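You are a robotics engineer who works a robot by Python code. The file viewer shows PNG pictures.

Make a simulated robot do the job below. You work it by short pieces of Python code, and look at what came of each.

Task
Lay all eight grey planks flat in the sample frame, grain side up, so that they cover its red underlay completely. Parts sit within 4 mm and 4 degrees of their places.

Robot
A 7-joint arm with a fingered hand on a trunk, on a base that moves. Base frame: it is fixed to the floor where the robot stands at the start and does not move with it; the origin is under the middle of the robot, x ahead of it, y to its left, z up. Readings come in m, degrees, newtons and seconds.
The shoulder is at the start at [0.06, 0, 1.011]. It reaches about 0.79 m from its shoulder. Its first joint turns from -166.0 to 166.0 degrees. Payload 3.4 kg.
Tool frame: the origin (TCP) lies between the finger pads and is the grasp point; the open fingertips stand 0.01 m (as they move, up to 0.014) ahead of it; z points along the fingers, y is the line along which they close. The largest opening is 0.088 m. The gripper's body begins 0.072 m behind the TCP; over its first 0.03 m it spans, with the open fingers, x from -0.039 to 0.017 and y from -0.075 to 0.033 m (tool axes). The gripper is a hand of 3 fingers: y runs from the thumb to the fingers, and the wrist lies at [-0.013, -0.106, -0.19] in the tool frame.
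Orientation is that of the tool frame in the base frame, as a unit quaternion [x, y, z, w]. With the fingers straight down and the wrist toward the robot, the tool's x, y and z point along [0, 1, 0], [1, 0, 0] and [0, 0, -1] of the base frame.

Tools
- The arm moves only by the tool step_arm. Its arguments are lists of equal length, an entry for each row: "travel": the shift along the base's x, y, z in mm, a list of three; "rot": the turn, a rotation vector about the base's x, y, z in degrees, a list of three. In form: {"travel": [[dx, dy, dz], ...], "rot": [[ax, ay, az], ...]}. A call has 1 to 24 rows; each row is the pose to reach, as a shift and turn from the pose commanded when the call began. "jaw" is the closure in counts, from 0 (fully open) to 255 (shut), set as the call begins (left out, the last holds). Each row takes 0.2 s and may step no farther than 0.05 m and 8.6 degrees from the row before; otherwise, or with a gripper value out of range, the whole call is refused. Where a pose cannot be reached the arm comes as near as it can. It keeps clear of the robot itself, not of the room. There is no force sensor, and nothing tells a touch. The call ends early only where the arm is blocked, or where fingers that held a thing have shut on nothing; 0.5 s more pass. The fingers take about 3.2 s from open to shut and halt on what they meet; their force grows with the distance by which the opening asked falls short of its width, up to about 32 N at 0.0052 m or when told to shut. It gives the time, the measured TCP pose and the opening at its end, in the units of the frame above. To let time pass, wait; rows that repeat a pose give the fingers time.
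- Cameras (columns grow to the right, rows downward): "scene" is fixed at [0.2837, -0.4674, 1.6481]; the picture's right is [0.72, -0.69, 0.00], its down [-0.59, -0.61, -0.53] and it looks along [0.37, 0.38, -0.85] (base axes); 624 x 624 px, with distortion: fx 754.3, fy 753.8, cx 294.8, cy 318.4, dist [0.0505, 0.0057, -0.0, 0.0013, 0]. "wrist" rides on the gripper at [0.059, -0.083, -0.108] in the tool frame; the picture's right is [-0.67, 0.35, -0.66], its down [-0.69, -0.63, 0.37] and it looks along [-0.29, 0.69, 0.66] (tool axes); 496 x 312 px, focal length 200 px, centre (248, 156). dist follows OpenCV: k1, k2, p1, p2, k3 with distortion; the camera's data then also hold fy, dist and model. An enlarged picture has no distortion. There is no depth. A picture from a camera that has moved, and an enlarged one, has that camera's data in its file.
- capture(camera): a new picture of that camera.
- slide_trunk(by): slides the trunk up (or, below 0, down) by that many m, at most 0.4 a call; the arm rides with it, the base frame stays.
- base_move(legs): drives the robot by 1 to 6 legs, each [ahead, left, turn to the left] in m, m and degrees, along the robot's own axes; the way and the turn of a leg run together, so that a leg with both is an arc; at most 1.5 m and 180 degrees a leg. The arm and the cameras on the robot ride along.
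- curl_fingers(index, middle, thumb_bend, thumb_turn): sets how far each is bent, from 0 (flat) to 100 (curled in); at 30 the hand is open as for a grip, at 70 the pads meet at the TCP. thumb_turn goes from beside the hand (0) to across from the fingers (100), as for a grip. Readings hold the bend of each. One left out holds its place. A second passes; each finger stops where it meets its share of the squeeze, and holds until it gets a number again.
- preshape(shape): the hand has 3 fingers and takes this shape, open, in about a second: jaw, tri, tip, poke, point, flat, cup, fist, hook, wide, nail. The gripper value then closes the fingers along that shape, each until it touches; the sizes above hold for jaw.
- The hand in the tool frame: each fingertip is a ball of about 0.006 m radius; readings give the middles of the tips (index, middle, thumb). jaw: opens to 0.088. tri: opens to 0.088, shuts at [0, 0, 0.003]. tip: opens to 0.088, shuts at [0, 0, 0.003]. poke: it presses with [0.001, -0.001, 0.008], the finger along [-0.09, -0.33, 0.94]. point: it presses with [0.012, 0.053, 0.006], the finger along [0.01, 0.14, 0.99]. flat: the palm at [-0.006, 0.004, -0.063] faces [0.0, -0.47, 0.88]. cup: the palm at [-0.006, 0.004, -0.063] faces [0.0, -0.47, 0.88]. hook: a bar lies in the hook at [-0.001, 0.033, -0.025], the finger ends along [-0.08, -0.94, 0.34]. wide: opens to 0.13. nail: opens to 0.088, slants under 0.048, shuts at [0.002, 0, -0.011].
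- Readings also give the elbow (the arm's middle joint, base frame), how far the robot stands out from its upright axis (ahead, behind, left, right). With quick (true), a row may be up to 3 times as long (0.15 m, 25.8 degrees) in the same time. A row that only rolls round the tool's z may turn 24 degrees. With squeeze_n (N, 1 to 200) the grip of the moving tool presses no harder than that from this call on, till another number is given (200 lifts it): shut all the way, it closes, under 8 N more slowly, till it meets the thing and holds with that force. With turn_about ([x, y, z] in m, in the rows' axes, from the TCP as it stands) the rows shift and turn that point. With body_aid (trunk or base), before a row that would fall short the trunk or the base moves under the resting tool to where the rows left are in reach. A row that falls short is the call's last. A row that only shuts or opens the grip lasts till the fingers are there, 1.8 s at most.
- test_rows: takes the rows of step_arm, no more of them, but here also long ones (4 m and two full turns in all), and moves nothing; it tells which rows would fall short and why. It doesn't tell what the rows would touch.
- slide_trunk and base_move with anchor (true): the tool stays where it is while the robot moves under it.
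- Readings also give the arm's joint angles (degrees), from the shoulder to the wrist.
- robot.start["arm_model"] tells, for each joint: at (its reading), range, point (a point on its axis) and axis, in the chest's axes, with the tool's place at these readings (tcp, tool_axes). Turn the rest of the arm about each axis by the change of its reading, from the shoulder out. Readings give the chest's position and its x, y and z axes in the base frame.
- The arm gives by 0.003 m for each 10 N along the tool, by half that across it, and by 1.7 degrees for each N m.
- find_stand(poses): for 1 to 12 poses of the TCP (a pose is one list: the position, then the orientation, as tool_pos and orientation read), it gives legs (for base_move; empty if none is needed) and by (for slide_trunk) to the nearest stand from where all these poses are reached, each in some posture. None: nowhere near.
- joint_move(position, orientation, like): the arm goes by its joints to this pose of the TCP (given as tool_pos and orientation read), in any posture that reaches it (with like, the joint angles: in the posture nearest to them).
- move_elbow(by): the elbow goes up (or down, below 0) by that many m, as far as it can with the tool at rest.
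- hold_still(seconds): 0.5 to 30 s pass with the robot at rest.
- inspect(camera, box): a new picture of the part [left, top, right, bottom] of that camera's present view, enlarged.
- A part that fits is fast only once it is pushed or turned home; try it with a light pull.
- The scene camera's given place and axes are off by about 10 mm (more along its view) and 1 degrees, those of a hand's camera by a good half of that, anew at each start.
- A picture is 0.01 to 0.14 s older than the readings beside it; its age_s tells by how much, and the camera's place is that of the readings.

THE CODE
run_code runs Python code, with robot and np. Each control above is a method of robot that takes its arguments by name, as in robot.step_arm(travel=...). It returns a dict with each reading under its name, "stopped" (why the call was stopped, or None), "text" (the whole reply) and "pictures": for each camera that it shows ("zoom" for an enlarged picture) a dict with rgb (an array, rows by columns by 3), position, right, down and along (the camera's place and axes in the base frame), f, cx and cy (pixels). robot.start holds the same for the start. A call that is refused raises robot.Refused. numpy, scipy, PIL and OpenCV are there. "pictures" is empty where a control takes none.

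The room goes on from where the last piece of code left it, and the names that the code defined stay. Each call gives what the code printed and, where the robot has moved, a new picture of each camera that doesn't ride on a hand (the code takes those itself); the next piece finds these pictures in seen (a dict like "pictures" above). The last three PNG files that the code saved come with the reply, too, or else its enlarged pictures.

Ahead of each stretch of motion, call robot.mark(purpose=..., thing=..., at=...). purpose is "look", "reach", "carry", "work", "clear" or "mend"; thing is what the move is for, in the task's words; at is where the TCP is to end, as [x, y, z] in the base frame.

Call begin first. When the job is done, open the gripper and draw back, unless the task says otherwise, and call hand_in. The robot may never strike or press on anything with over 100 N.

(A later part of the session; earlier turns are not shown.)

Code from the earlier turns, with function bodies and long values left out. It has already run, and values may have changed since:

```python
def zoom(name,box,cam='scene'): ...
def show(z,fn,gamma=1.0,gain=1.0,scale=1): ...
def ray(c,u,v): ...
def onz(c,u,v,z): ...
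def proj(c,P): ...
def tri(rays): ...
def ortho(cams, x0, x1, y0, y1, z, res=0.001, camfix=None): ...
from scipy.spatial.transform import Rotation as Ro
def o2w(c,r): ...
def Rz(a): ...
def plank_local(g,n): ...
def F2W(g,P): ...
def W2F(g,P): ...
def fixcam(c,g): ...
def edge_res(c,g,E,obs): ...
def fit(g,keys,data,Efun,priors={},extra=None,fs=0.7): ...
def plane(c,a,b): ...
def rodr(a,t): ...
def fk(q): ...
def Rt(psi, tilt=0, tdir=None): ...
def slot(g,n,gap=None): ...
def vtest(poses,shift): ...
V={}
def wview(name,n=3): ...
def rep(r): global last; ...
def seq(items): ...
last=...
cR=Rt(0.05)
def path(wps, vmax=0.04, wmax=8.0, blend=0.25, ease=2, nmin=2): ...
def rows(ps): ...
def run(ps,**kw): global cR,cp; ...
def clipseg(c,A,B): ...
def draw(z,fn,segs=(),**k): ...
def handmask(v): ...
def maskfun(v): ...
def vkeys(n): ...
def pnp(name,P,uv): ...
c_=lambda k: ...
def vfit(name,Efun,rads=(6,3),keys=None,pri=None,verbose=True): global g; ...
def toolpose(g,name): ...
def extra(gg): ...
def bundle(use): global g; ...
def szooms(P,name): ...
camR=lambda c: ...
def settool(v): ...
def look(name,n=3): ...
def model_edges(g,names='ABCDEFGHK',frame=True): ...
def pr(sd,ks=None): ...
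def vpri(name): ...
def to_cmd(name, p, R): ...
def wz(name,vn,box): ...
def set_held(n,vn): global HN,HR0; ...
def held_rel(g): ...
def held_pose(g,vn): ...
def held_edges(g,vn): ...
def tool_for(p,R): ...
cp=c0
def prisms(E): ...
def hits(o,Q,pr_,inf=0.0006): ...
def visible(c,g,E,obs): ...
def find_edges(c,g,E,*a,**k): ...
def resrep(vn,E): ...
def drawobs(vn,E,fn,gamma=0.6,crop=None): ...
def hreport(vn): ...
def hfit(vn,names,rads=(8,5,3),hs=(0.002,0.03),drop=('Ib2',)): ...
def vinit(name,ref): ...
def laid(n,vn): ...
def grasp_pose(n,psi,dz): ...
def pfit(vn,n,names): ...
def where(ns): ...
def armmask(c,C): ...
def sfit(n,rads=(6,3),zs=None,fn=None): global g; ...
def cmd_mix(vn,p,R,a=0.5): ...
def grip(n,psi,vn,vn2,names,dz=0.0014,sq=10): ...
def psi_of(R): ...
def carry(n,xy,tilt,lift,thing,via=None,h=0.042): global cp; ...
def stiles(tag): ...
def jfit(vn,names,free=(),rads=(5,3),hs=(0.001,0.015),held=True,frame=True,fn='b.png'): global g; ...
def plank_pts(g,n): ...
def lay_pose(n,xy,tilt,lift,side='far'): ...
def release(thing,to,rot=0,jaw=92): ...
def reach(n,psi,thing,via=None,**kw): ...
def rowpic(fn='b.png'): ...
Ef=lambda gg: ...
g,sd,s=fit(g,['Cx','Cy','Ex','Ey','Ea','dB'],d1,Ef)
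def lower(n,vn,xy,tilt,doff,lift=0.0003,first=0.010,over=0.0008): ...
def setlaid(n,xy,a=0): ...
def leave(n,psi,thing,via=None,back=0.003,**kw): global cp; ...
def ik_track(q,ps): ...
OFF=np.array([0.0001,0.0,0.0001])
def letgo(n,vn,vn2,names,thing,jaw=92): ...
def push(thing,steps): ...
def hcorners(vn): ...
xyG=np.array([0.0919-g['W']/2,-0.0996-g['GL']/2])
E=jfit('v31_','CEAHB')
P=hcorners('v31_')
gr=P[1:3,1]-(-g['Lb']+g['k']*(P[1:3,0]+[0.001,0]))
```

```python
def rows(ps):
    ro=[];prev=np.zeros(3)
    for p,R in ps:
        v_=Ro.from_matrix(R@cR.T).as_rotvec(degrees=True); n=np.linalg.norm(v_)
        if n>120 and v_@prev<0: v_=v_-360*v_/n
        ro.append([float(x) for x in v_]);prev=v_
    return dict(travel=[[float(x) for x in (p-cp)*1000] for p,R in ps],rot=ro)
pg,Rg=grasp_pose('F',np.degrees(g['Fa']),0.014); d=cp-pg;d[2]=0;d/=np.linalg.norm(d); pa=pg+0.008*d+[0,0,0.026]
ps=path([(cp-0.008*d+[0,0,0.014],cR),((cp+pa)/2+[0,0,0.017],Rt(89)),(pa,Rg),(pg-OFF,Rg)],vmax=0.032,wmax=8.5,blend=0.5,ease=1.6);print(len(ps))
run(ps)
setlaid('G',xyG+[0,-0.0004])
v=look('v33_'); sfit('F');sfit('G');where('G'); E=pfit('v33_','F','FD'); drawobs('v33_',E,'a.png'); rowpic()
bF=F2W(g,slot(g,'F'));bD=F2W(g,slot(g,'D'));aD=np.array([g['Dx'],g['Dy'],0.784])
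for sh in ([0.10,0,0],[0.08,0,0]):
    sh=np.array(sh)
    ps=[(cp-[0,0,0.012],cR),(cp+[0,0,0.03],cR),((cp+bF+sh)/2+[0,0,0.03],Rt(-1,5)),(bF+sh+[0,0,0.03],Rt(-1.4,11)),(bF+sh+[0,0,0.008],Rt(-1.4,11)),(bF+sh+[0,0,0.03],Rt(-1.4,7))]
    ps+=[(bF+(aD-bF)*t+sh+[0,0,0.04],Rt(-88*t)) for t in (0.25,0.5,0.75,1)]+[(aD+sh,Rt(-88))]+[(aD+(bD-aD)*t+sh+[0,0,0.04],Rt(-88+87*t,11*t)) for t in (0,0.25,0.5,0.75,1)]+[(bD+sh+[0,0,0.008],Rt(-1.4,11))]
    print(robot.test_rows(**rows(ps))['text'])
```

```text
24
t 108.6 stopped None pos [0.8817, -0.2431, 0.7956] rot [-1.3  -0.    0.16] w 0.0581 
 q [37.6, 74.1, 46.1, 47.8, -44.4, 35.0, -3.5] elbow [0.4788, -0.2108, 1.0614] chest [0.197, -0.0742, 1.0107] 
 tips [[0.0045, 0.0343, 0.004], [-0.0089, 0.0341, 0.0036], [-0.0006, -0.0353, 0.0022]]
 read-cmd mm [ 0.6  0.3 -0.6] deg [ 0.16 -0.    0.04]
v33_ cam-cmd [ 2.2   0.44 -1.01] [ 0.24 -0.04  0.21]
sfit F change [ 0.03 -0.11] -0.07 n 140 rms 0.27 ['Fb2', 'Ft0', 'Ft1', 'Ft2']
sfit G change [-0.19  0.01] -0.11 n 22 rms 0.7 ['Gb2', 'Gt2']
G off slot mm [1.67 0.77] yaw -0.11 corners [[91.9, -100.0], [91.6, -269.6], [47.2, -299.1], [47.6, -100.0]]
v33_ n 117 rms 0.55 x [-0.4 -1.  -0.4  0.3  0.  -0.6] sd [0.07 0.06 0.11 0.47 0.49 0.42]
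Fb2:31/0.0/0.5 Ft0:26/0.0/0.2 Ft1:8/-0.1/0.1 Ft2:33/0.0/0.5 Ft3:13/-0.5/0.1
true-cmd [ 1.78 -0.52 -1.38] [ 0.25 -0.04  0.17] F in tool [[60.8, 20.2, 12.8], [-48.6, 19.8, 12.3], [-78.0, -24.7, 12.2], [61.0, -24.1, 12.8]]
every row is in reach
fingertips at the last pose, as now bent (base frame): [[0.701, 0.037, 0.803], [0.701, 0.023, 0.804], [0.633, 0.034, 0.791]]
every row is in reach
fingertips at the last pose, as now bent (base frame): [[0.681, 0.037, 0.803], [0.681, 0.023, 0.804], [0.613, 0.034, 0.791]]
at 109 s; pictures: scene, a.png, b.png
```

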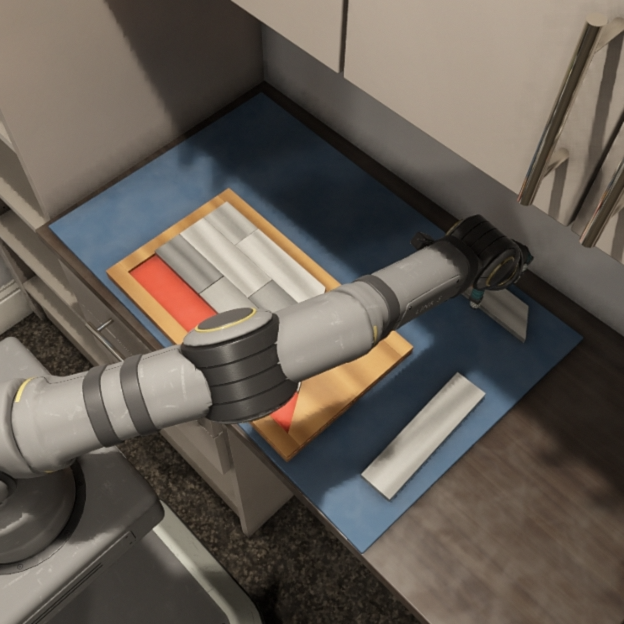

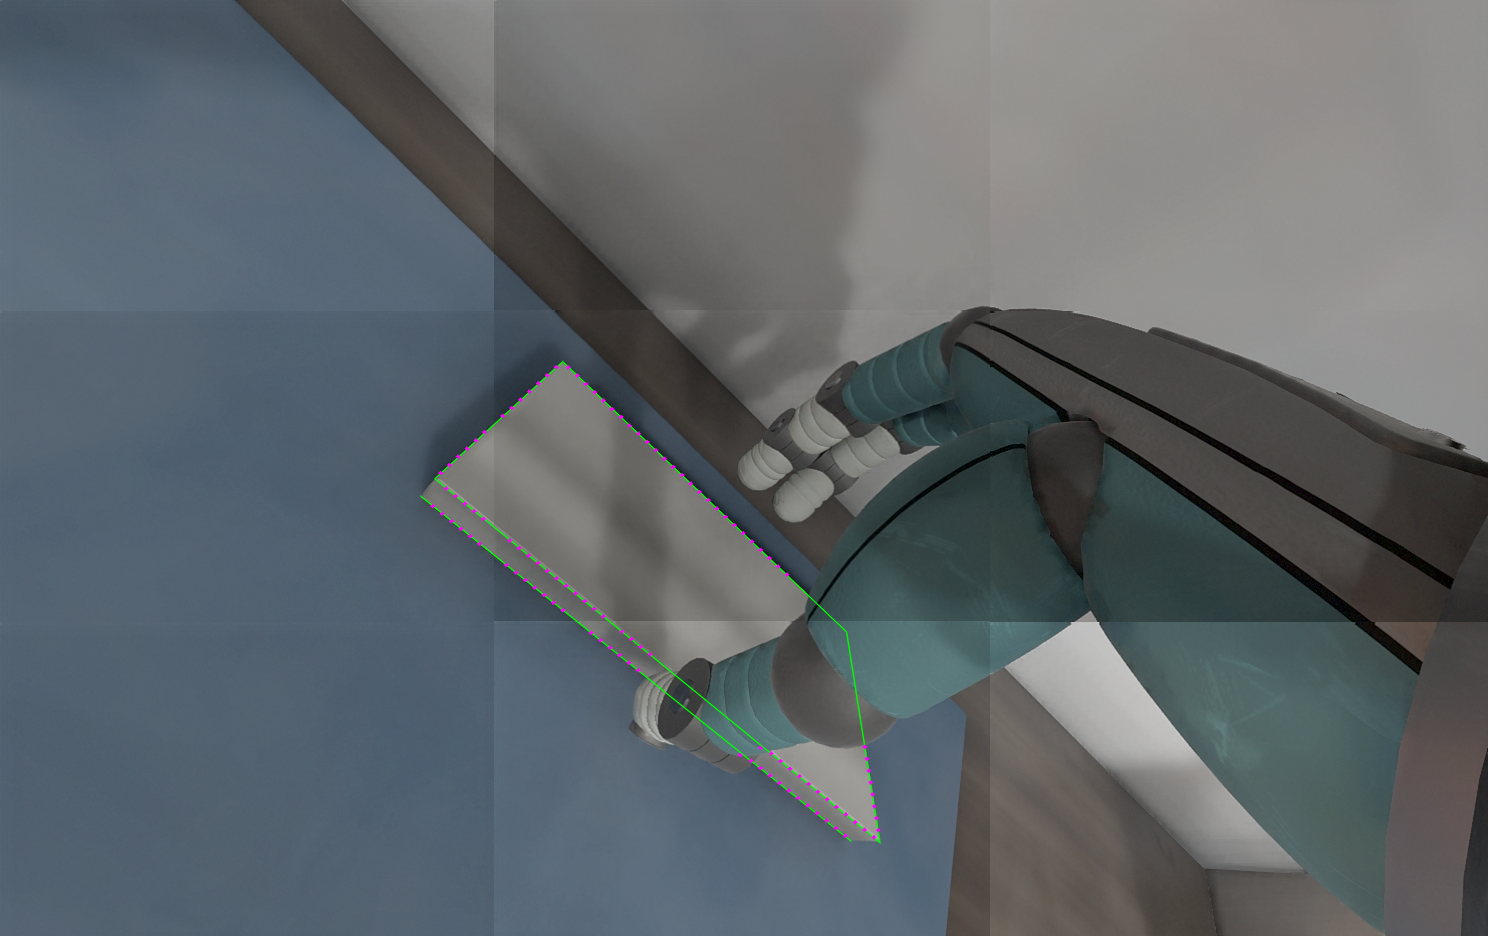

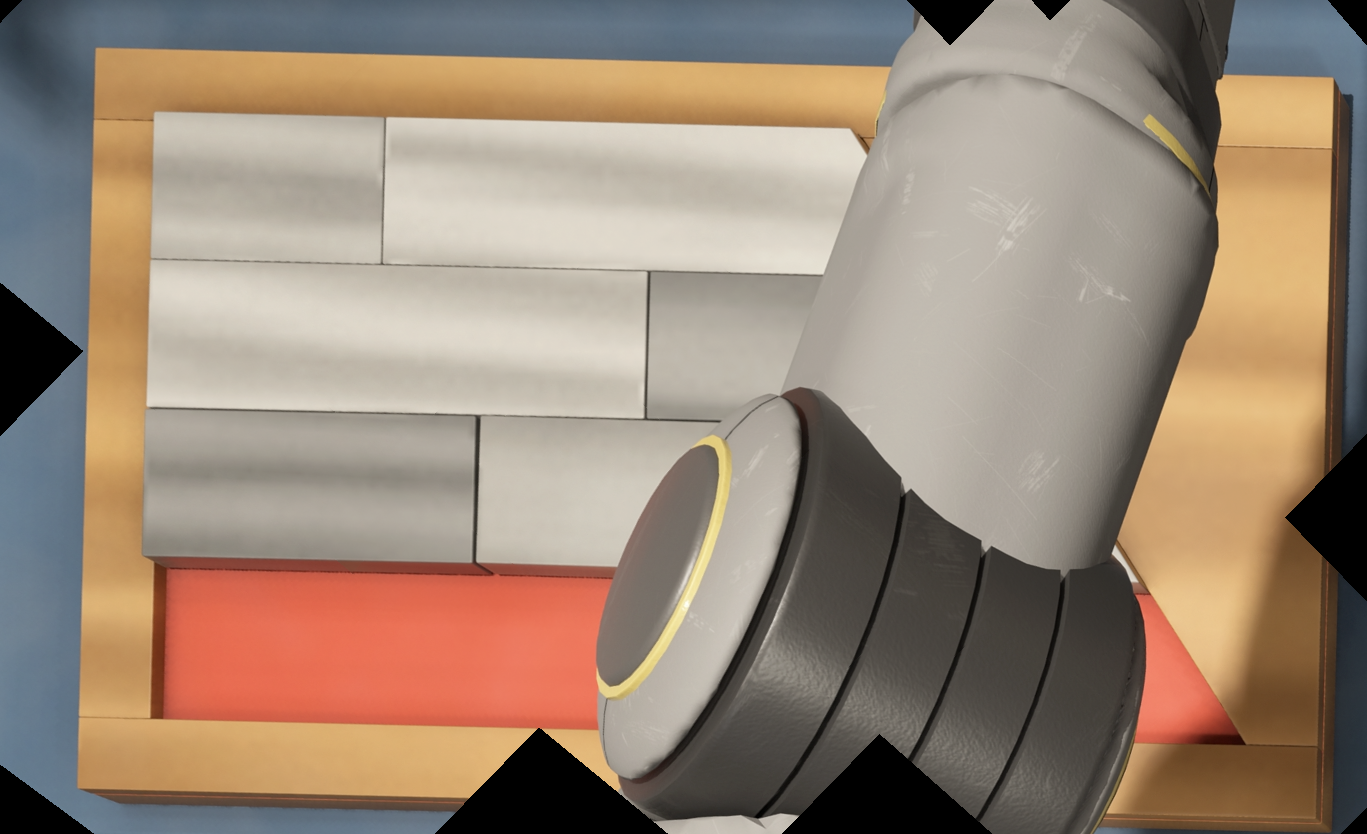

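```python
grip('F',np.degrees(g['Fa']),'v33_','v34_','FD',dz=0.0020)
assert 0.033<last['width']<0.047 and g['h2']<0.0032
robot.mark(purpose='carry',thing='slanted grey plank of the near row',at=[float(x) for x in bF+[0,0,0.008]])
run([(cp+[-x,0,z],cR) for x,z in ((0,0.003),(0,0.010),(0.002,0.021),(0.008,0.033),(0.018,0.041))])
ch0=np.array(last['chest position']); hd0=last['robot x, y, heading']; tp0=np.array(last['tool_pos'])
r=robot.base_move(legs=[[-0.10,0,0]]); rep(r); print(r['robot x, y, heading'],hd0)
v=look('v35_'); c=v['full']
cp=(c['tp']+np.array(last['tool_pos']))/2; cR=Rz(np.radians(r['robot x, y, heading'][2]-hd0[2]))@cR; v['cp']=cp.copy();v['cR']=cR.copy()
E=hfit('v35_','DE',rads=(12,7,4)); drawobs('v35_',E,'a.png')
```

```text
t 109.7 stopped None pos [0.8806, -0.2443, 0.7847] rot [-1.3   0.08  0.08] w 0.0581 
 q [37.8, 74.8, 45.5, 48.4, -44.6, 33.6, -3.4] elbow [0.4794, -0.2116, 1.056] chest [0.1969, -0.0743, 1.0107] 
 tips [[0.0045, 0.0343, 0.004], [-0.0089, 0.0341, 0.0036], [-0.0006, -0.0353, 0.0022]]
 read-cmd mm [ 0.3 -1.  -0.3] deg [0.26 0.05 0.23]
t 111.3 stopped None pos [0.8809, -0.244, 0.7842] rot [-1.3   0.08  0.08] w 0.0393 
 q [37.7, 75.0, 45.5, 48.3, -44.6, 33.6, -3.5] elbow [0.4772, -0.213, 1.0547] chest [0.1969, -0.0743, 1.0107] 
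 tips [[0.0055, 0.0248, 0.0027], [-0.0105, 0.0255, 0.0026], [-0.0002, -0.0268, 0.0017]]
 read-cmd mm [ 0.6 -0.7 -0.8] deg [0.26 0.05 0.23]
v34_ cam-cmd [ 1.08 -0.59 -0.99] [ 0.29 -0.16  0.29]
v34_ n 112 rms 0.31 x [   0.    -0.    -0.5    0.1   -0.    -0.   879.8 -243.9  -38.1] sd [0.23 0.23 0.11 0.49 0.49 0.5  0.25 0.24 0.86]
Fb2:34/-0.1/0.3 Ft0:16/-0.1/0.1 Ft1:9/-0.4/0.1 Ft2:34/0.1/0.4 Ft3:13/-0.2/0.2
F in tool [[61.7, 21.6, 1.4], [-47.7, 19.8, 1.1], [-76.5, -25.0, 1.0], [62.4, -22.7, 1.3]] true-cmd [ 1.08 -0.59 -1.45]
t 112.8 stopped None pos [0.8635, -0.244, 0.8258] rot [-1.3   0.09 -0.4 ] w 0.0384 
 q [41.9, 65.7, 45.3, 58.7, -43.6, 33.6, -0.4] elbow [0.4591, -0.2201, 1.0944] chest [0.1969, -0.0742, 1.0107] 
 tips [[0.0055, 0.0248, 0.0027], [-0.0096, 0.0254, 0.0035], [-0.0002, -0.0268, 0.0017]]
 read-cmd mm [ 1.2 -0.7 -0.2] deg [-0.23  0.06  0.23]
t 114.2 stopped None pos [0.762, -0.2437, 0.8245] rot [-1.21  0.17 -0.32] w 0.0387 
 q [41.9, 65.7, 45.3, 58.7, -43.6, 33.6, -0.4] elbow [0.3555, -0.2193, 1.0946] chest [0.095, -0.0764, 1.0106] 
 tips [[0.0055, 0.0248, 0.0027], [-0.0096, 0.0254, 0.0035], [-0.0002, -0.0268, 0.0017]]
[0.0964, -0.0758, 0.1] [0.1978, -0.074, 0.1]
v35_ cam-cmd [-99.67   0.23  -0.78] [-0.22  0.15  0.42]
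v35_ n 240 rms 0.45 x [-0.1 -0.6 -0.4  0.3  0.   0.2 -0.2 -2.1  1.1  8.5 11.8 -7.3] sd [0.08 0.07 0.13 0.47 0.5  0.42 0.06 0.12 0.16 3.66 3.2  1.99]
Db2:17/0.3/0.2 Dt0:9/-0.5/0.0 Dt2:16/-0.2/0.1 Fb2:34/-0.2/0.7 Ft0:17/-0.0/0.2 Ft1:9/0.0/0.1 Ft2:34/0.2/1.2 Ft3:13/-0.1/0.3 Ot0:53/-0.1/0.1 Ot1:26/0.2/0.1
held: centre-slot [ 200.43 -114.3    30.89] yaw,pitch(y),roll(x) [-0.24  0.79  0.16] 
 bottom corners [[245.6, -305.3, 30.8], [245.1, -414.7, 30.5], [200.7, -444.0, 31.0], [201.3, -305.1, 31.4]]
 tips [[250.1, -361.4, 38.9], [250.8, -376.5, 38.2], [198.6, -367.4, 40.1]] true-cmd [ 0.2  -0.24 -0.04] [-0.2   0.15  0.43]
at 114 s; pictures: scene, a.png
```

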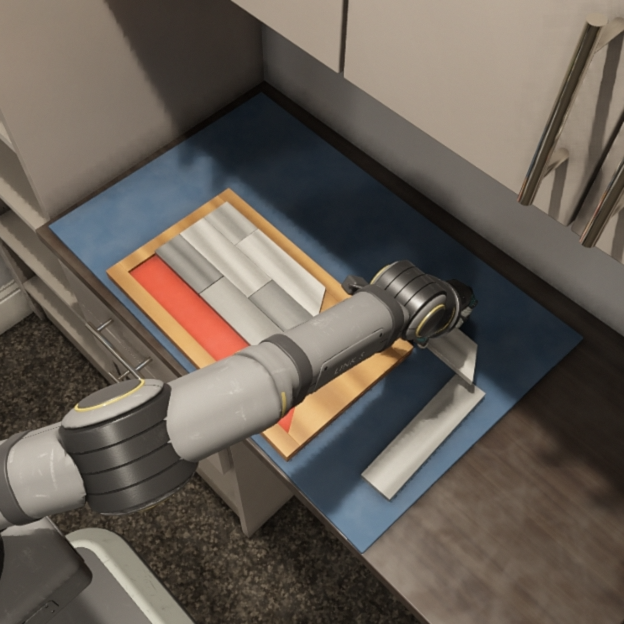

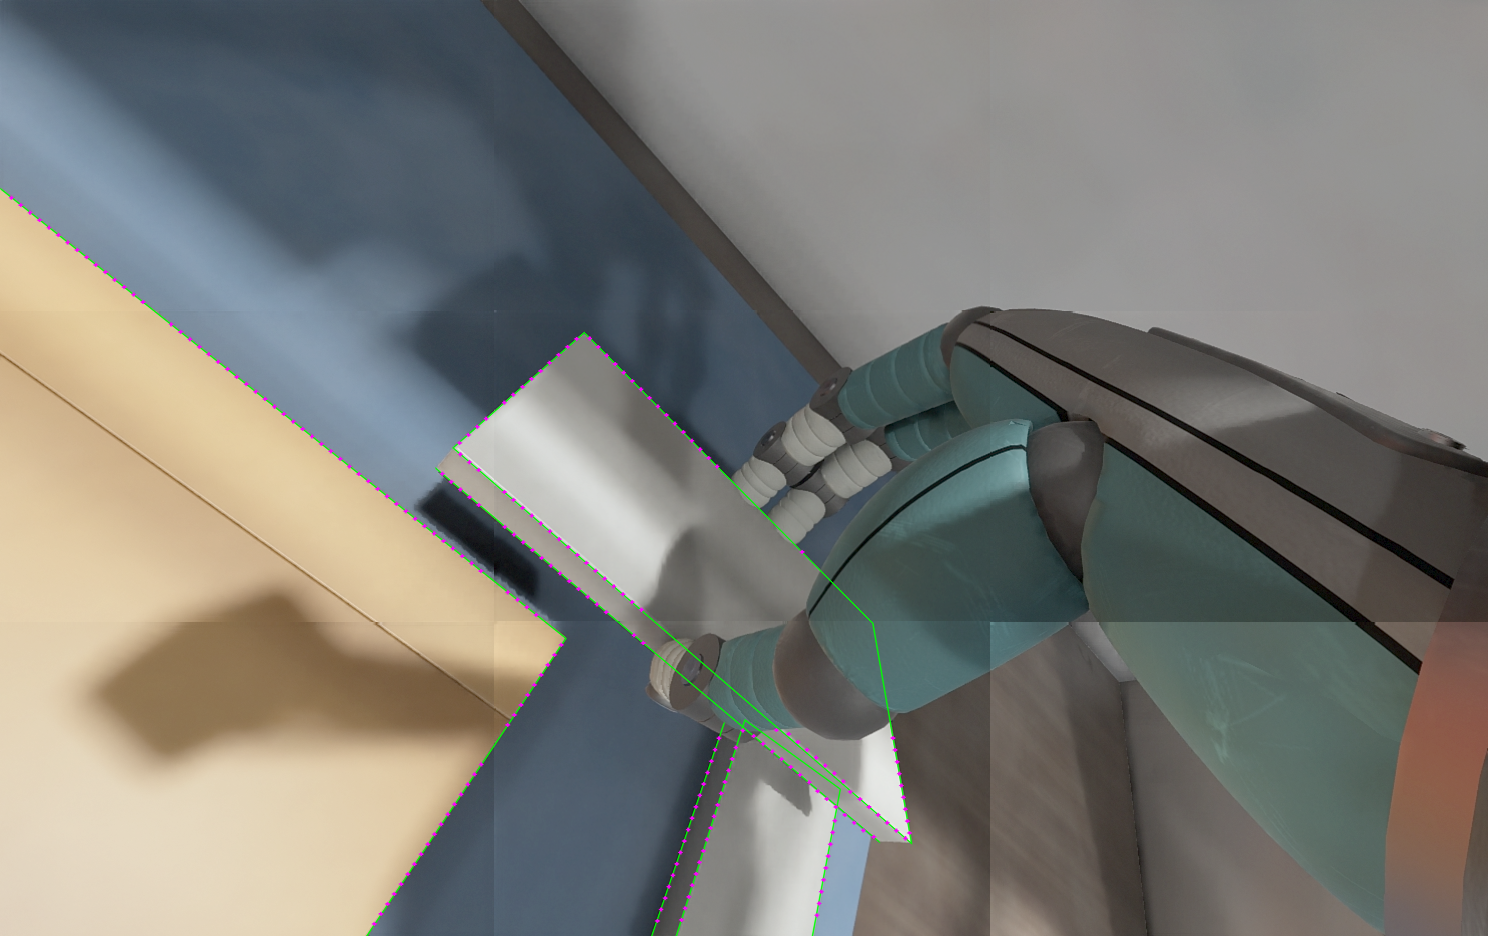

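```python
xyF=np.array([0.0007+g['W']/2,0]); xyF[1]=-g['Lb']+g['k']*xyF[0]+0.0003+g['FL']/2; print(xyF,xyF[1]+g['FL']/2)
pc,Rc=tool_for(*lay_pose('F',xyF+[0.001,0.003],7,0.0095))
run(path([(pc+[0.004,-0.002,0.012],Rc),(pc,Rc)],vmax=0.026,blend=0.5))
v=look('v36_'); hfit('v36_','CEAHBG',rads=(12,7,4)); E=jfit('v36_','CEAHBG',free='G'); drawobs('v36_',E,'a.png')
```

```text
[ 0.0229 -0.2537] -0.19159472488150991
t 116.8 stopped None pos [0.5637, -0.1204, 0.8094] rot [-0.53 -7.45 -0.68] w 0.0387 
 q [10.4, 18.7, -1.3, 135.0, -23.4, -19.2, 14.2] elbow [0.2725, -0.0958, 1.2454] chest [0.095, -0.0761, 1.0106] 
 tips [[0.0055, 0.0248, 0.0027], [-0.0096, 0.0254, 0.0035], [-0.0002, -0.0268, 0.0017]]
 read-cmd mm [-0.7  1.8  1.5] deg [0.   0.16 0.41]
v36_ cam-cmd [-0.26  0.24 -0.04] [-0.1   0.18  0.61]
v36_ n 454 rms 0.55 x [-0.  -0.2  0.3  0.4  0.2 -0.8 -0.3 -2.   1.3 10.1 11.2 -8.1] sd [0.04 0.14 0.07 0.38 0.36 0.3  0.06 0.12 0.16 3.56 3.16 1.92]
Bb2:9/-3.5/0.1 Bt2:4/0.4/0.1 Et0:27/-0.3/0.0 Et1:6/-0.4/0.1 Fb2:33/0.0/0.8 Ft0:17/0.0/0.1 Ft1:9/0.1/0.1 Ft2:35/0.0/0.6 Ft3:13/-0.1/0.5 Gb2:30/-3.4/0.0 Gt2:32/0.0/0.2 Ht1:5/0.1/0.1 Ib1:3/0.3/1.4 It1:2/0.2/0.1 It2:81/-0.1/0.4 Ot0:38/-0.0/0.1 Ot1:18/0.1/0.2 Ot2:80/0.0/0.3
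held: centre-slot [-0.54  2.25 13.77] yaw,pitch(y),roll(x) [ 0.63 -6.72 -0.12] 
 bottom corners [[44.8, -188.4, 16.3], [46.0, -297.8, 16.5], [2.3, -327.8, 11.4], [0.8, -188.9, 11.1]]
 tips [[48.9, -244.4, 25.5], [49.9, -259.5, 25.0], [-2.2, -251.1, 19.9]] true-cmd [-0.31  0.07  0.24] [-0.08  0.19  0.57]
rms 0.41 frame change [np.float64(-0.01), np.float64(-0.02), np.float64(0.1)]
Bb2:9/-0.5/0.1 Bt2:4/0.3/0.0 Et0:27/-0.2/0.0 Et1:6/-0.2/0.1 Fb2:35/0.0/0.4 Ft0:17/0.1/0.1 Ft1:9/0.2/0.2 Ft2:36/0.0/0.5 Ft3:13/0.2/0.4 Gb2:12/-0.3/0.1 Gt0:15/0.2/0.8 Gt2:32/0.3/0.1 Gt3:2/0.4/0.1 Ht1:5/0.3/0.1 Ib1:3/0.3/1.2 It1:2/0.3/0.0 It2:83/-0.2/0.4 Ot0:38/0.1/0.0 Ot1:18/0.3/0.1 Ot2:81/0.0/0.3
At3:24/0.7/0.1 Bb2:43/-2.1/0.1 Bt2:43/0.4/0.1 Bt3:14/-0.3/0.4 Ct0:24/0.1/0.0 Ct3:13/0.6/0.1 Et0:60/0.0/0.1 Et1:32/0.1/0.2 Ft0:37/0.9/0.8 Ft1:23/0.2/0.3 Ft2:29/0.3/0.6 Ft3:1/1.0/0.0 Gb2:26/-2.1/0.5 Gt0:45/0.1/0.1 Gt1:33/0.1/0.4 Gt2:31/0.3/0.3 Gt3:5/0.9/0.1 Ht1:18/2.0/0.8 Ht2:3/-0.3/0.0 Ib3:16/-0.2/0.1 It1:87/-0.2/0.4 It2:72/-0.1/0.4 It3:16/0.0/0.1 Ot0:143/0.0/0.1 Ot1:80/-0.2/0.3 Ot2:75/-0.1/0.3 Ot3:72/-0.2/0.2
G off slot mm [1.34 0.4 ] yaw -0.35 corners [[91.9, -100.5], [90.9, -270.1], [46.4, -299.4], [47.6, -100.2]]
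held: centre-slot [-0.68  2.46 13.93] yaw,pitch(y),roll(x) [ 0.68 -6.57 -0.06] 
 bottom corners [[44.6, -188.2, 16.5], [45.9, -297.6, 16.6], [2.2, -327.6, 11.5], [0.6, -188.7, 11.4]]
 tips [[48.9, -244.3, 25.6], [49.9, -259.3, 25.0], [-2.3, -250.9, 20.0]] true-cmd [-0.32  0.24  0.3 ] [-0.1   0.19  0.57]
at 117 s; pictures: scene, b.png, a.png
```

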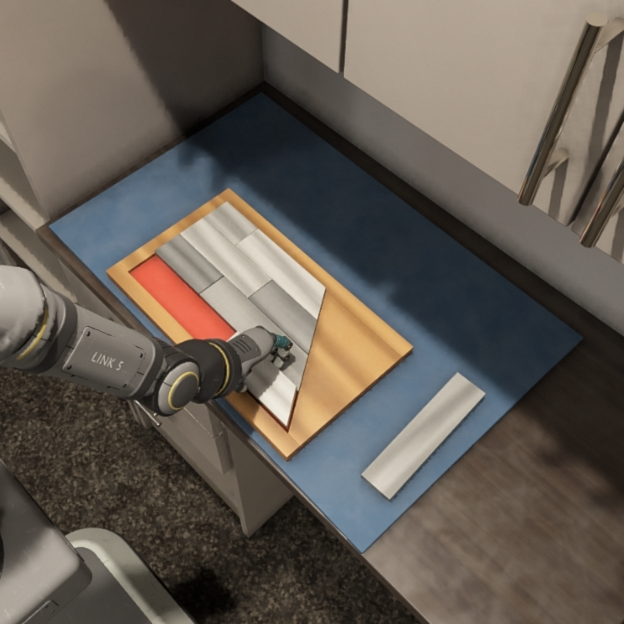

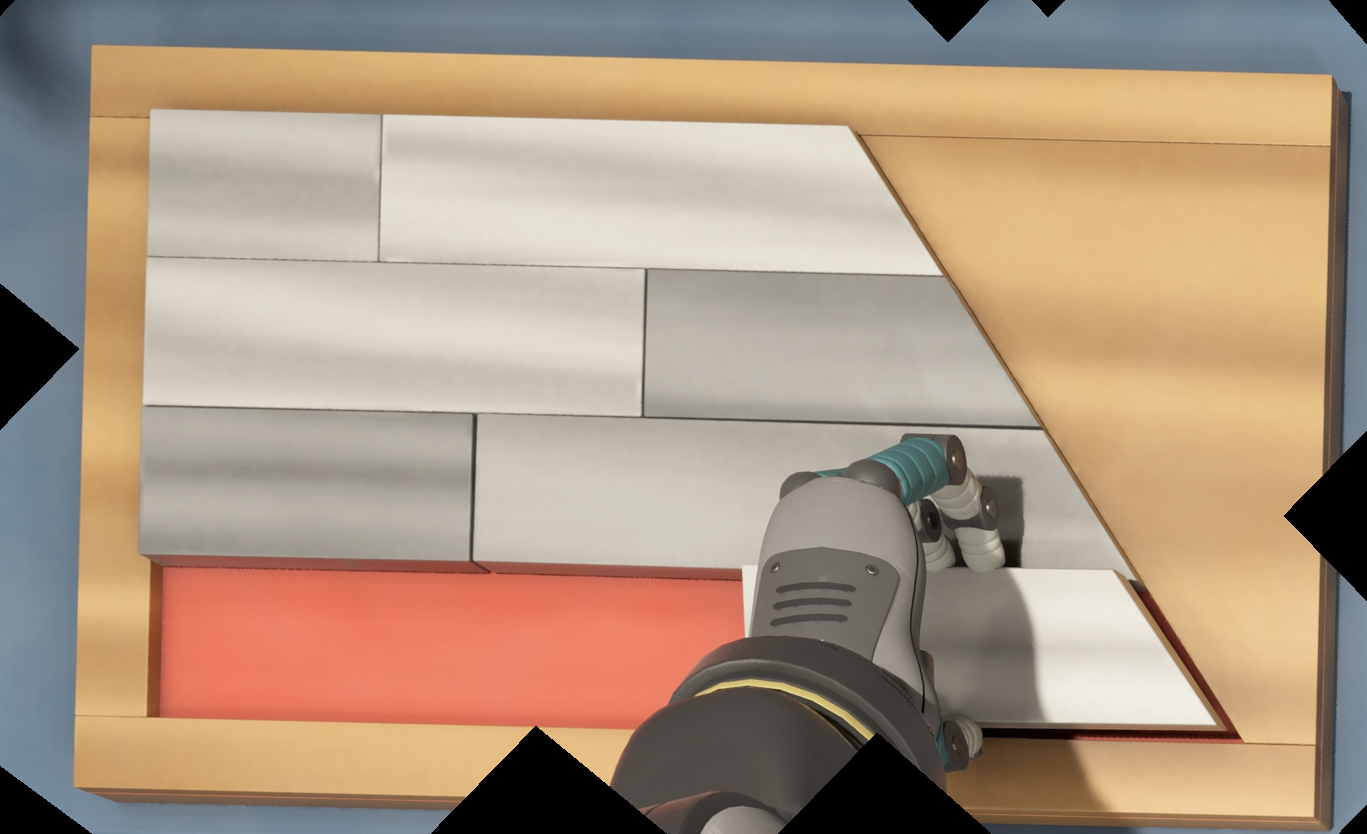

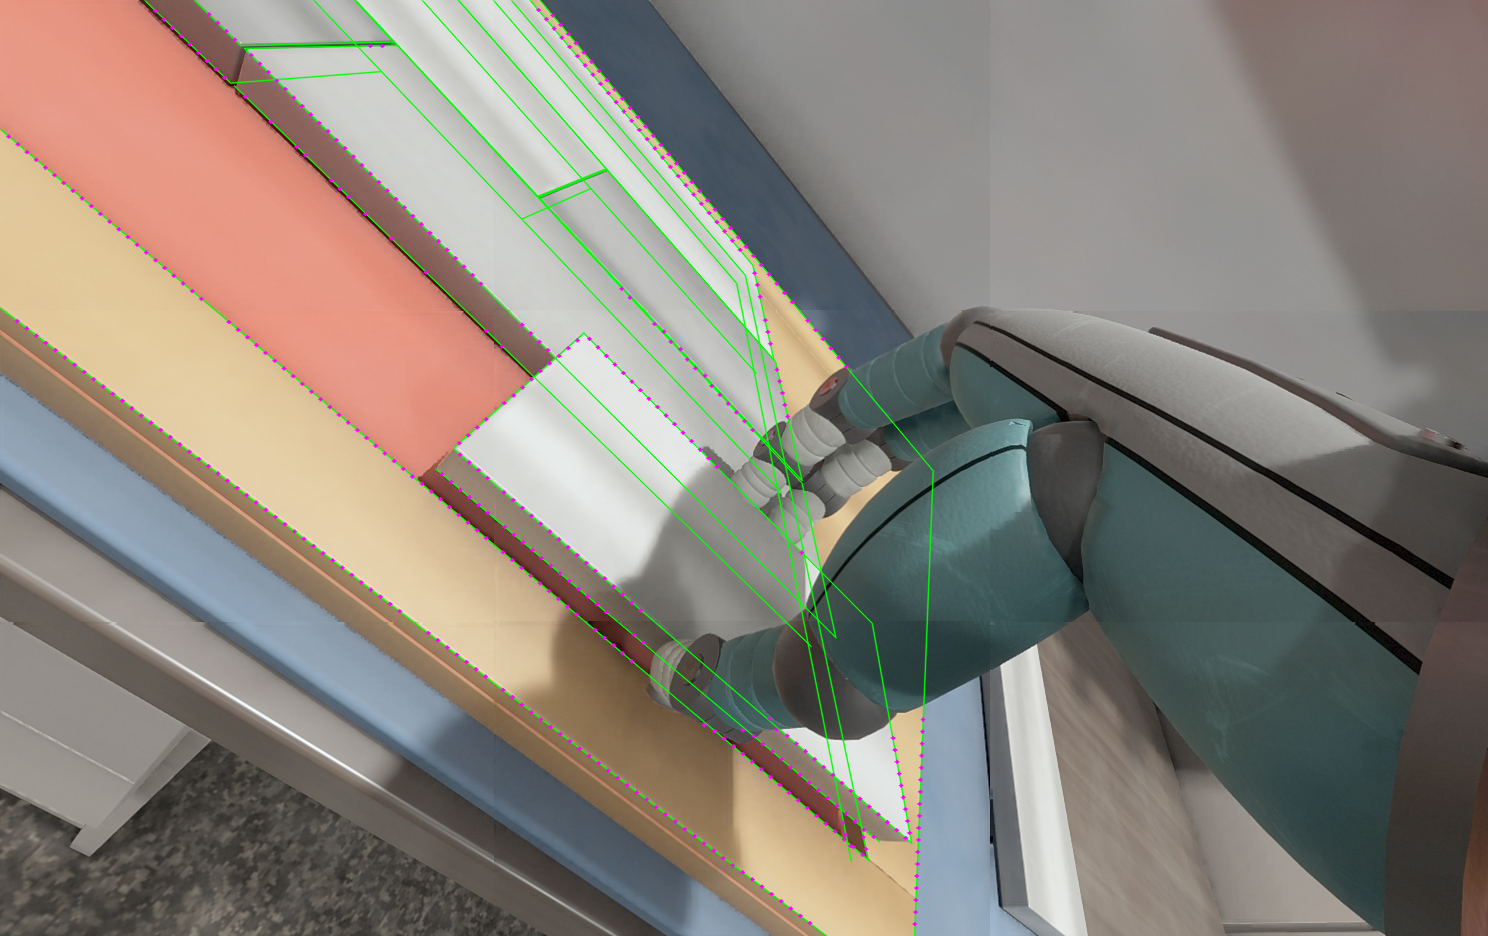

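```python
cR=Rz(np.radians(0.45))@cR; V['v36_']['cR']=cR.copy()
lower('F','v36_',xyF+[-0.0001,0],7.5,[0.0009,0.0028],first=0.007,over=0.0,lift=0.0027)
v=look('v37_'); vinit('v37_','v36_'); hfit('v37_','CEAHBG',hs=(0.0005,0.02)); E=jfit('v37_','CEAHBG'); drawobs('v37_',E,'a.png')
P=hcorners('v37_'); gr=P[1:3,1]-(-g['Lb']+g['k']*(P[1:3,0]+[0.0005,0])); print('right gaps',gr)
```

```text
t 117.8 stopped None pos [0.5635, -0.1242, 0.8028] rot [-1.04 -8.11 -0.89] w 0.0388 
 q [9.6, 20.0, -2.6, 135.4, -21.4, -21.5, 12.6] elbow [0.2737, -0.0941, 1.2449] chest [0.0949, -0.0761, 1.0107] 
 tips [[0.0055, 0.0248, 0.0027], [-0.0096, 0.0254, 0.0035], [0.0002, -0.0269, 0.002]]
 read-cmd mm [0.1 1.1 1.7] deg [-0.14  0.38  0.1 ]
v37_ cam-cmd [-0.13  0.31  1.24] [-0.12  0.4   0.13]
v37_ n 430 rms 0.31 x [ 0.1  0.3  0.3  0.5 -0.2 -0.6  0.1 -2.1  1.2 12.4 13.  -3.4] sd [0.04 0.08 0.05 0.37 0.33 0.32 0.06 0.09 0.11 3.06 2.58 1.74]
Bb2:5/-0.3/0.0 Et0:26/-0.2/0.0 Et1:5/-0.0/0.1 Fb2:5/-0.1/0.0 Ft0:17/0.0/0.1 Ft1:9/-0.0/0.2 Ft2:35/0.0/0.5 Ft3:13/-0.3/0.4 Gb2:31/-0.3/0.0 Gt0:19/0.2/0.6 Gt2:35/0.2/0.1 Gt3:12/0.2/0.1 Ht1:6/0.2/0.1 It2:63/-0.0/0.3 Ot0:38/0.2/0.1 Ot1:18/-0.1/0.2 Ot2:81/-0.1/0.2
held: centre-slot [-1.42  0.05  8.4 ] yaw,pitch(y),roll(x) [-0.31 -7.27  0.02] 
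 bottom corners [[45.0, -191.0, 11.3], [44.4, -300.4, 11.3], [0.3, -329.7, 5.7], [1.0, -190.7, 5.7]]
 tips [[48.3, -247.3, 20.3], [49.1, -262.4, 19.8], [-3.0, -253.0, 13.8]] true-cmd [-0.04  0.61  1.5 ] [-0.09  0.39  0.09]
rms 0.39 frame change [np.float64(0.01), np.float64(0.0), np.float64(-0.01)]
Bb2:5/-0.3/0.0 Et0:26/-0.2/0.0 Et1:5/-0.0/0.1 Fb2:6/-0.3/0.1 Ft0:17/0.0/0.1 Ft1:9/0.2/0.2 Ft2:35/-0.0/0.5 Ft3:13/0.3/0.3 Gb2:31/-0.3/0.0 Gt0:19/0.2/0.6 Gt2:35/0.2/0.2 Gt3:12/0.1/0.1 Ht1:6/0.2/0.1 It2:63/-0.0/0.3 Ot0:38/0.2/0.1 Ot1:18/-0.0/0.2 Ot2:81/-0.0/0.3
At3:24/0.7/0.1 Bb2:43/-2.1/0.1 Bt1:4/0.2/0.0 Bt2:43/0.4/0.1 Bt3:14/-0.2/0.4 Ct0:24/0.1/0.0 Ct3:13/0.6/0.1 Et0:60/0.0/0.1 Et1:32/0.1/0.2 Ft0:32/0.3/0.4 Ft1:21/0.2/0.2 Ft2:28/0.4/0.4 Ft3:3/1.4/0.1 Gb2:27/-2.1/0.1 Gt0:51/0.1/0.1 Gt1:33/-0.0/0.4 Gt2:30/0.3/0.1 Gt3:18/1.1/0.1 Ht1:18/2.0/0.8 Ht2:25/-0.3/0.1 Ib3:16/-0.2/0.1 It1:81/-0.3/0.4 It2:51/-0.1/0.2 It3:16/-0.2/0.1 Ot0:143/0.0/0.1 Ot1:80/-0.3/0.3 Ot2:74/-0.1/0.2 Ot3:72/-0.2/0.2
held: centre-slot [-1.39  0.18  8.37] yaw,pitch(y),roll(x) [-0.39 -7.26 -0.11] 
 bottom corners [[45.1, -190.9, 11.1], [44.3, -300.3, 11.3], [0.2, -329.5, 5.8], [1.2, -190.6, 5.5]]
 tips [[48.3, -247.3, 20.3], [49.1, -262.4, 19.8], [-3.0, -253.0, 13.8]] true-cmd [-0.03  0.65  1.5 ] [-0.1   0.38  0.09]
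right gaps [0.0011 0.0017]
at 118 s; pictures: scene, b.png, a.png
```

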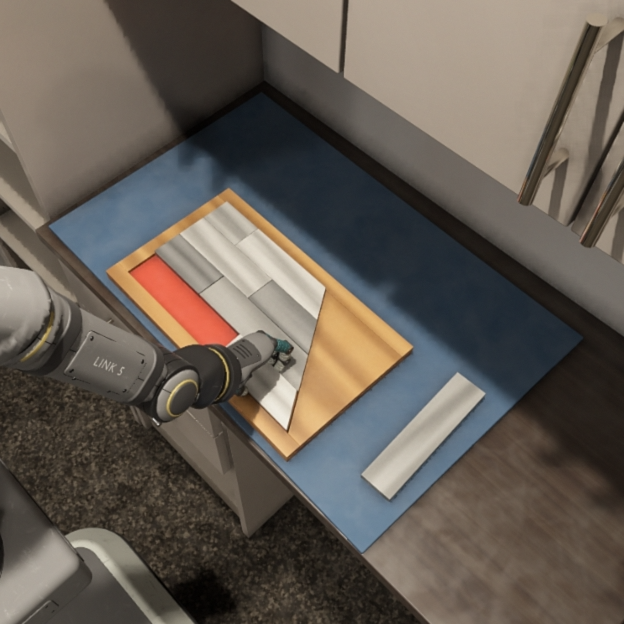

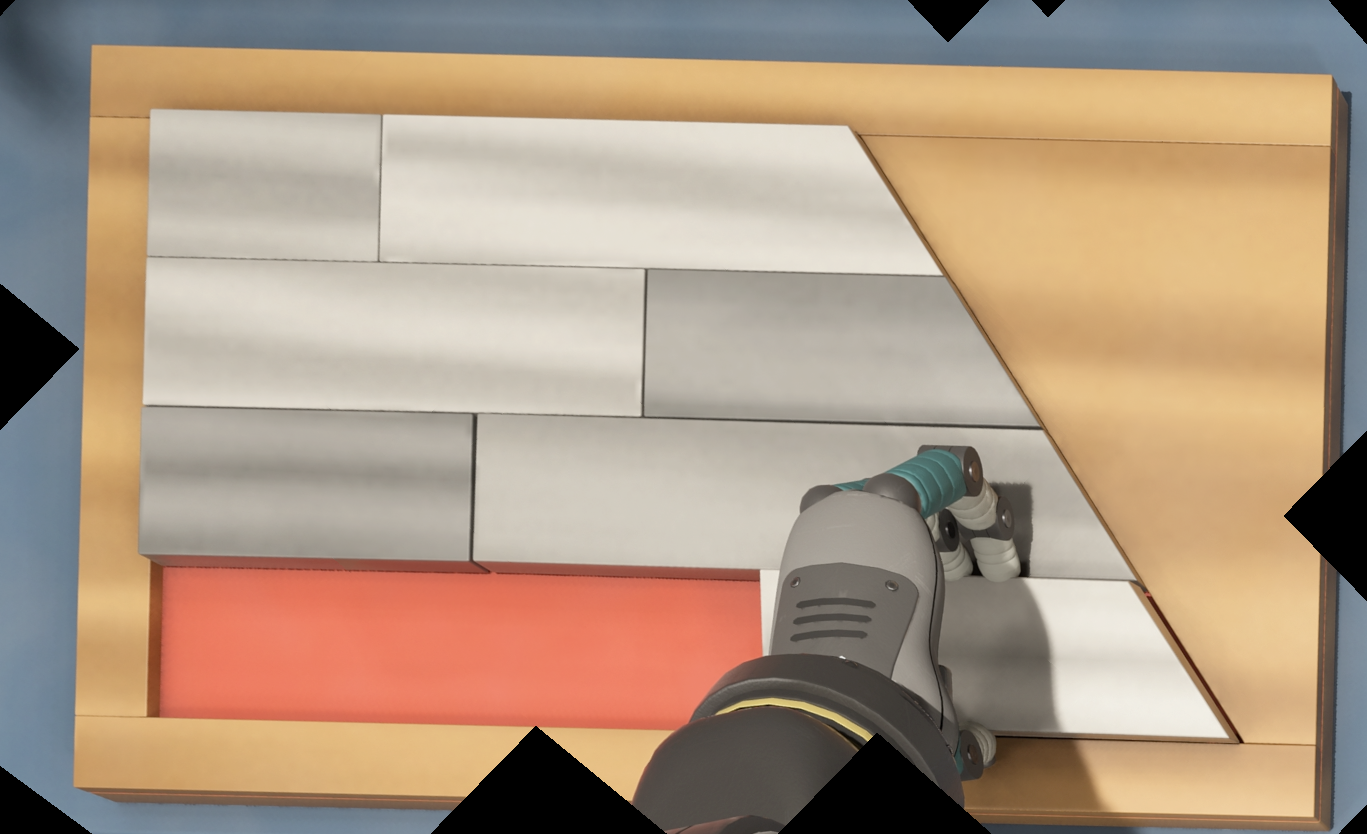

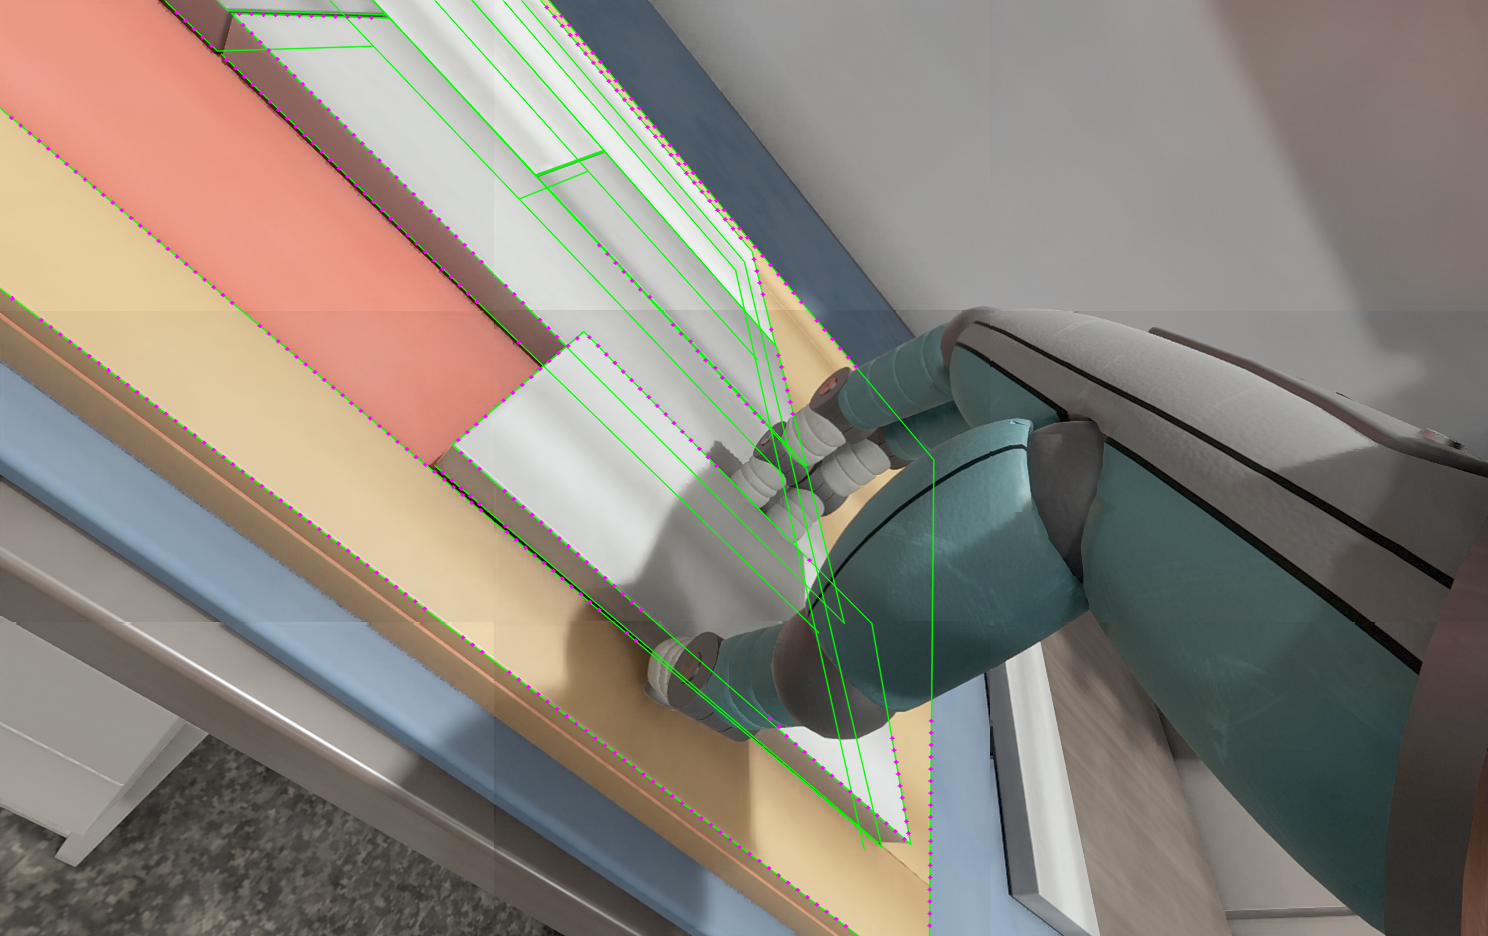

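```python
run([to_cmd('v37_',*tool_for(*lay_pose('F',xyF+[0.0002,0.0001],6,0.0032)))])
v=look('v38_'); vinit('v38_','v37_'); hfit('v38_','CEAHBG',hs=(0.0005,0.02)); E=jfit('v38_','CEAHBG'); drawobs('v38_',E,'a.png')
P=hcorners('v38_'); gr=P[1:3,1]-(-g['Lb']+g['k']*(P[1:3,0]+[0.0003,0])); print('right gaps',gr)
if P[2:,0].min()>0.0001 and P[:2,0].max()<0.0461 and gr.min()>-0.0002 and P[2:,2].max()<0.006:
    tp=letgo('F','v38_','v39_','CEAHBG','slanted grey plank of the near row')
```

```text
t 118.5 stopped None pos [0.5634, -0.1247, 0.8025] rot [-1.18 -7.13 -0.72] w 0.0388 
 q [10.1, 20.1, -2.0, 134.6, -22.5, -19.7, 13.5] elbow [0.2762, -0.0978, 1.245] chest [0.0946, -0.0761, 1.0107] 
 tips [[0.0055, 0.0248, 0.0027], [-0.0096, 0.0254, 0.0035], [0.0002, -0.0269, 0.002]]
 read-cmd mm [-0.4  1.4  2.7] deg [-0.1   0.1  -0.46]
v38_ cam-cmd [-0.97 -0.24  2.44] [-0.29  0.16 -0.26]
v38_ n 424 rms 0.41 x [ 0.5  1.  -0.3  0.7 -0.2  0.1  0.4 -2.   1.1 13.4 10.4 -2.8] sd [0.04 0.13 0.07 0.37 0.35 0.32 0.06 0.1  0.11 3.14 2.69 1.86]
Bb2:4/-0.3/0.1 Et0:25/-0.2/0.0 Et1:6/-0.3/0.0 Ft0:17/-0.0/0.5 Ft1:9/-0.0/0.1 Ft2:36/0.0/0.5 Ft3:13/-0.3/0.3 Gb2:34/-0.2/0.1 Gt0:20/0.2/0.7 Gt2:35/0.3/0.2 Gt3:5/1.2/0.1 Ht1:6/0.1/0.1 Ib1:1/-1.5/0.0 It2:64/0.1/0.6 Ot0:37/0.1/0.1 Ot1:18/-0.4/0.2 Ot2:82/0.0/0.3
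held: centre-slot [-1.3  -0.28  7.76] yaw,pitch(y),roll(x) [-0.29 -6.2  -0.18] 
 bottom corners [[45.0, -191.3, 10.0], [44.4, -300.7, 10.4], [0.2, -330.0, 5.7], [0.9, -191.1, 5.2]]
 tips [[48.4, -247.9, 19.2], [49.2, -263.0, 18.6], [-3.0, -253.7, 13.5]] true-cmd [-0.42  0.76  2.17] [-0.25  0.14 -0.26]
rms 0.42 frame change [np.float64(-0.0), np.float64(-0.0), np.float64(-0.02)]
Bb2:4/-0.4/0.1 Et0:25/-0.3/0.1 Et1:6/-0.2/0.1 Ft0:17/-0.0/0.5 Ft1:9/-0.0/0.2 Ft2:36/-0.2/0.4 Ft3:13/0.1/0.3 Gb2:34/-0.2/0.1 Gt0:20/-0.1/0.7 Gt2:35/0.3/0.2 Gt3:9/0.2/0.1 Ht1:6/0.3/0.1 Ib1:1/-1.8/0.0 It2:64/0.1/0.6 Ot0:37/-0.0/0.1 Ot1:18/-0.2/0.2 Ot2:82/0.1/0.2
At3:24/0.8/0.1 Bb2:43/-2.1/0.1 Bt1:4/0.2/0.0 Bt2:43/0.4/0.1 Bt3:14/-0.2/0.4 Ct0:24/0.1/0.0 Ct3:13/0.6/0.1 Et0:60/0.0/0.1 Et1:32/0.2/0.2 Ft0:32/0.3/0.5 Ft1:21/0.2/0.3 Ft2:28/0.3/0.4 Ft3:2/1.0/0.1 Gb2:27/-2.1/0.0 Gt0:51/0.3/0.1 Gt1:33/-0.0/0.4 Gt2:30/0.2/0.1 Gt3:18/1.1/0.1 Ht1:18/2.0/0.8 Ht2:25/-0.3/0.1 Ib3:16/-0.2/0.1 It1:81/-0.3/0.4 It2:46/-0.1/0.1 It3:16/-0.2/0.1 Ot0:143/0.0/0.1 Ot1:80/-0.1/0.3 Ot2:74/-0.1/0.3 Ot3:72/-0.2/0.2
held: centre-slot [-1.25  0.05  7.78] yaw,pitch(y),roll(x) [-0.32 -6.22 -0.3 ] 
 bottom corners [[45.1, -191.0, 9.9], [44.4, -300.4, 10.5], [0.2, -329.7, 5.8], [1.0, -190.8, 5.1]]
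 tips [[48.3, -247.7, 19.2], [49.1, -262.8, 18.7], [-3.0, -253.4, 13.6]] true-cmd [-0.45  1.01  2.25] [-0.27  0.15 -0.26]
right gaps [0.0011 0.0015]
t 120.1 stopped None pos [0.5639, -0.1236, 0.8032] rot [-1.19 -6.96 -0.88] w 0.061 
 q [10.1, 20.0, -1.8, 134.4, -22.6, -19.2, 13.7] elbow [0.2735, -0.097, 1.2439] chest [0.0948, -0.076, 1.0107] 
 tips [[0.0047, 0.034, 0.003], [-0.009, 0.0335, 0.0031], [-0.0006, -0.0382, 0.0035]]
 read-cmd mm [0.1 2.5 3.4] deg [-0.26  0.26 -0.47]
v39_ cam-cmd [1.68 1.93 2.89] [-0.27  0.48 -0.36]
rms 0.49 frame change [np.float64(-0.09), np.float64(-0.01), np.float64(-0.24)]
Bb2:5/-0.4/0.1 Et0:26/-0.0/0.1 Et1:6/0.1/0.1 Ft1:8/-0.9/0.0 Ft2:35/0.3/0.3 Ft3:11/-0.2/0.2 Gb2:34/-0.7/0.1 Gt0:20/0.4/0.7 Gt1:1/-0.3/0.0 Gt2:36/0.1/0.1 Gt3:13/-0.1/0.2 Ht1:5/0.4/0.0 It2:78/0.2/0.4 Ot0:36/0.2/0.0 Ot1:18/0.1/0.1 Ot2:82/0.1/0.3
At3:24/0.8/0.1 Bb2:41/-2.3/0.0 Bt1:4/0.1/0.1 Bt2:43/-0.1/0.1 Bt3:14/-0.0/0.4 Ct0:24/0.6/0.0 Ct3:13/0.6/0.1 Et0:60/0.6/0.2 Et1:32/0.3/0.2 Fb2:9/-0.2/0.1 Ft0:10/0.6/0.2 Ft1:19/0.2/0.4 Ft2:29/0.1/0.1 Gb2:18/-2.3/0.0 Gt0:50/0.8/0.5 Gt1:33/0.5/0.4 Gt2:31/-0.3/0.0 Gt3:18/1.3/0.2 Ht1:18/2.0/1.3 Ht2:22/-0.8/0.7 Ib3:16/-0.2/0.1 It1:73/-0.2/0.3 It2:74/-0.1/0.3 It3:16/0.1/0.1 Ot0:143/0.1/0.1 Ot1:80/0.0/0.3 Ot2:74/-0.1/0.4 Ot3:72/-0.2/0.2
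F off slot mm [1.37 0.92] yaw -0.5 corners [[46.9, -190.2], [46.0, -299.6], [1.4, -328.7], [2.6, -189.8]]
[[  58.442  -247.999    20.8531]
 [  58.0408 -261.7026   20.869 ]
 [ -13.1494 -253.8497   11.8188]]
at 120 s; pictures: scene, b.png, a.png
```

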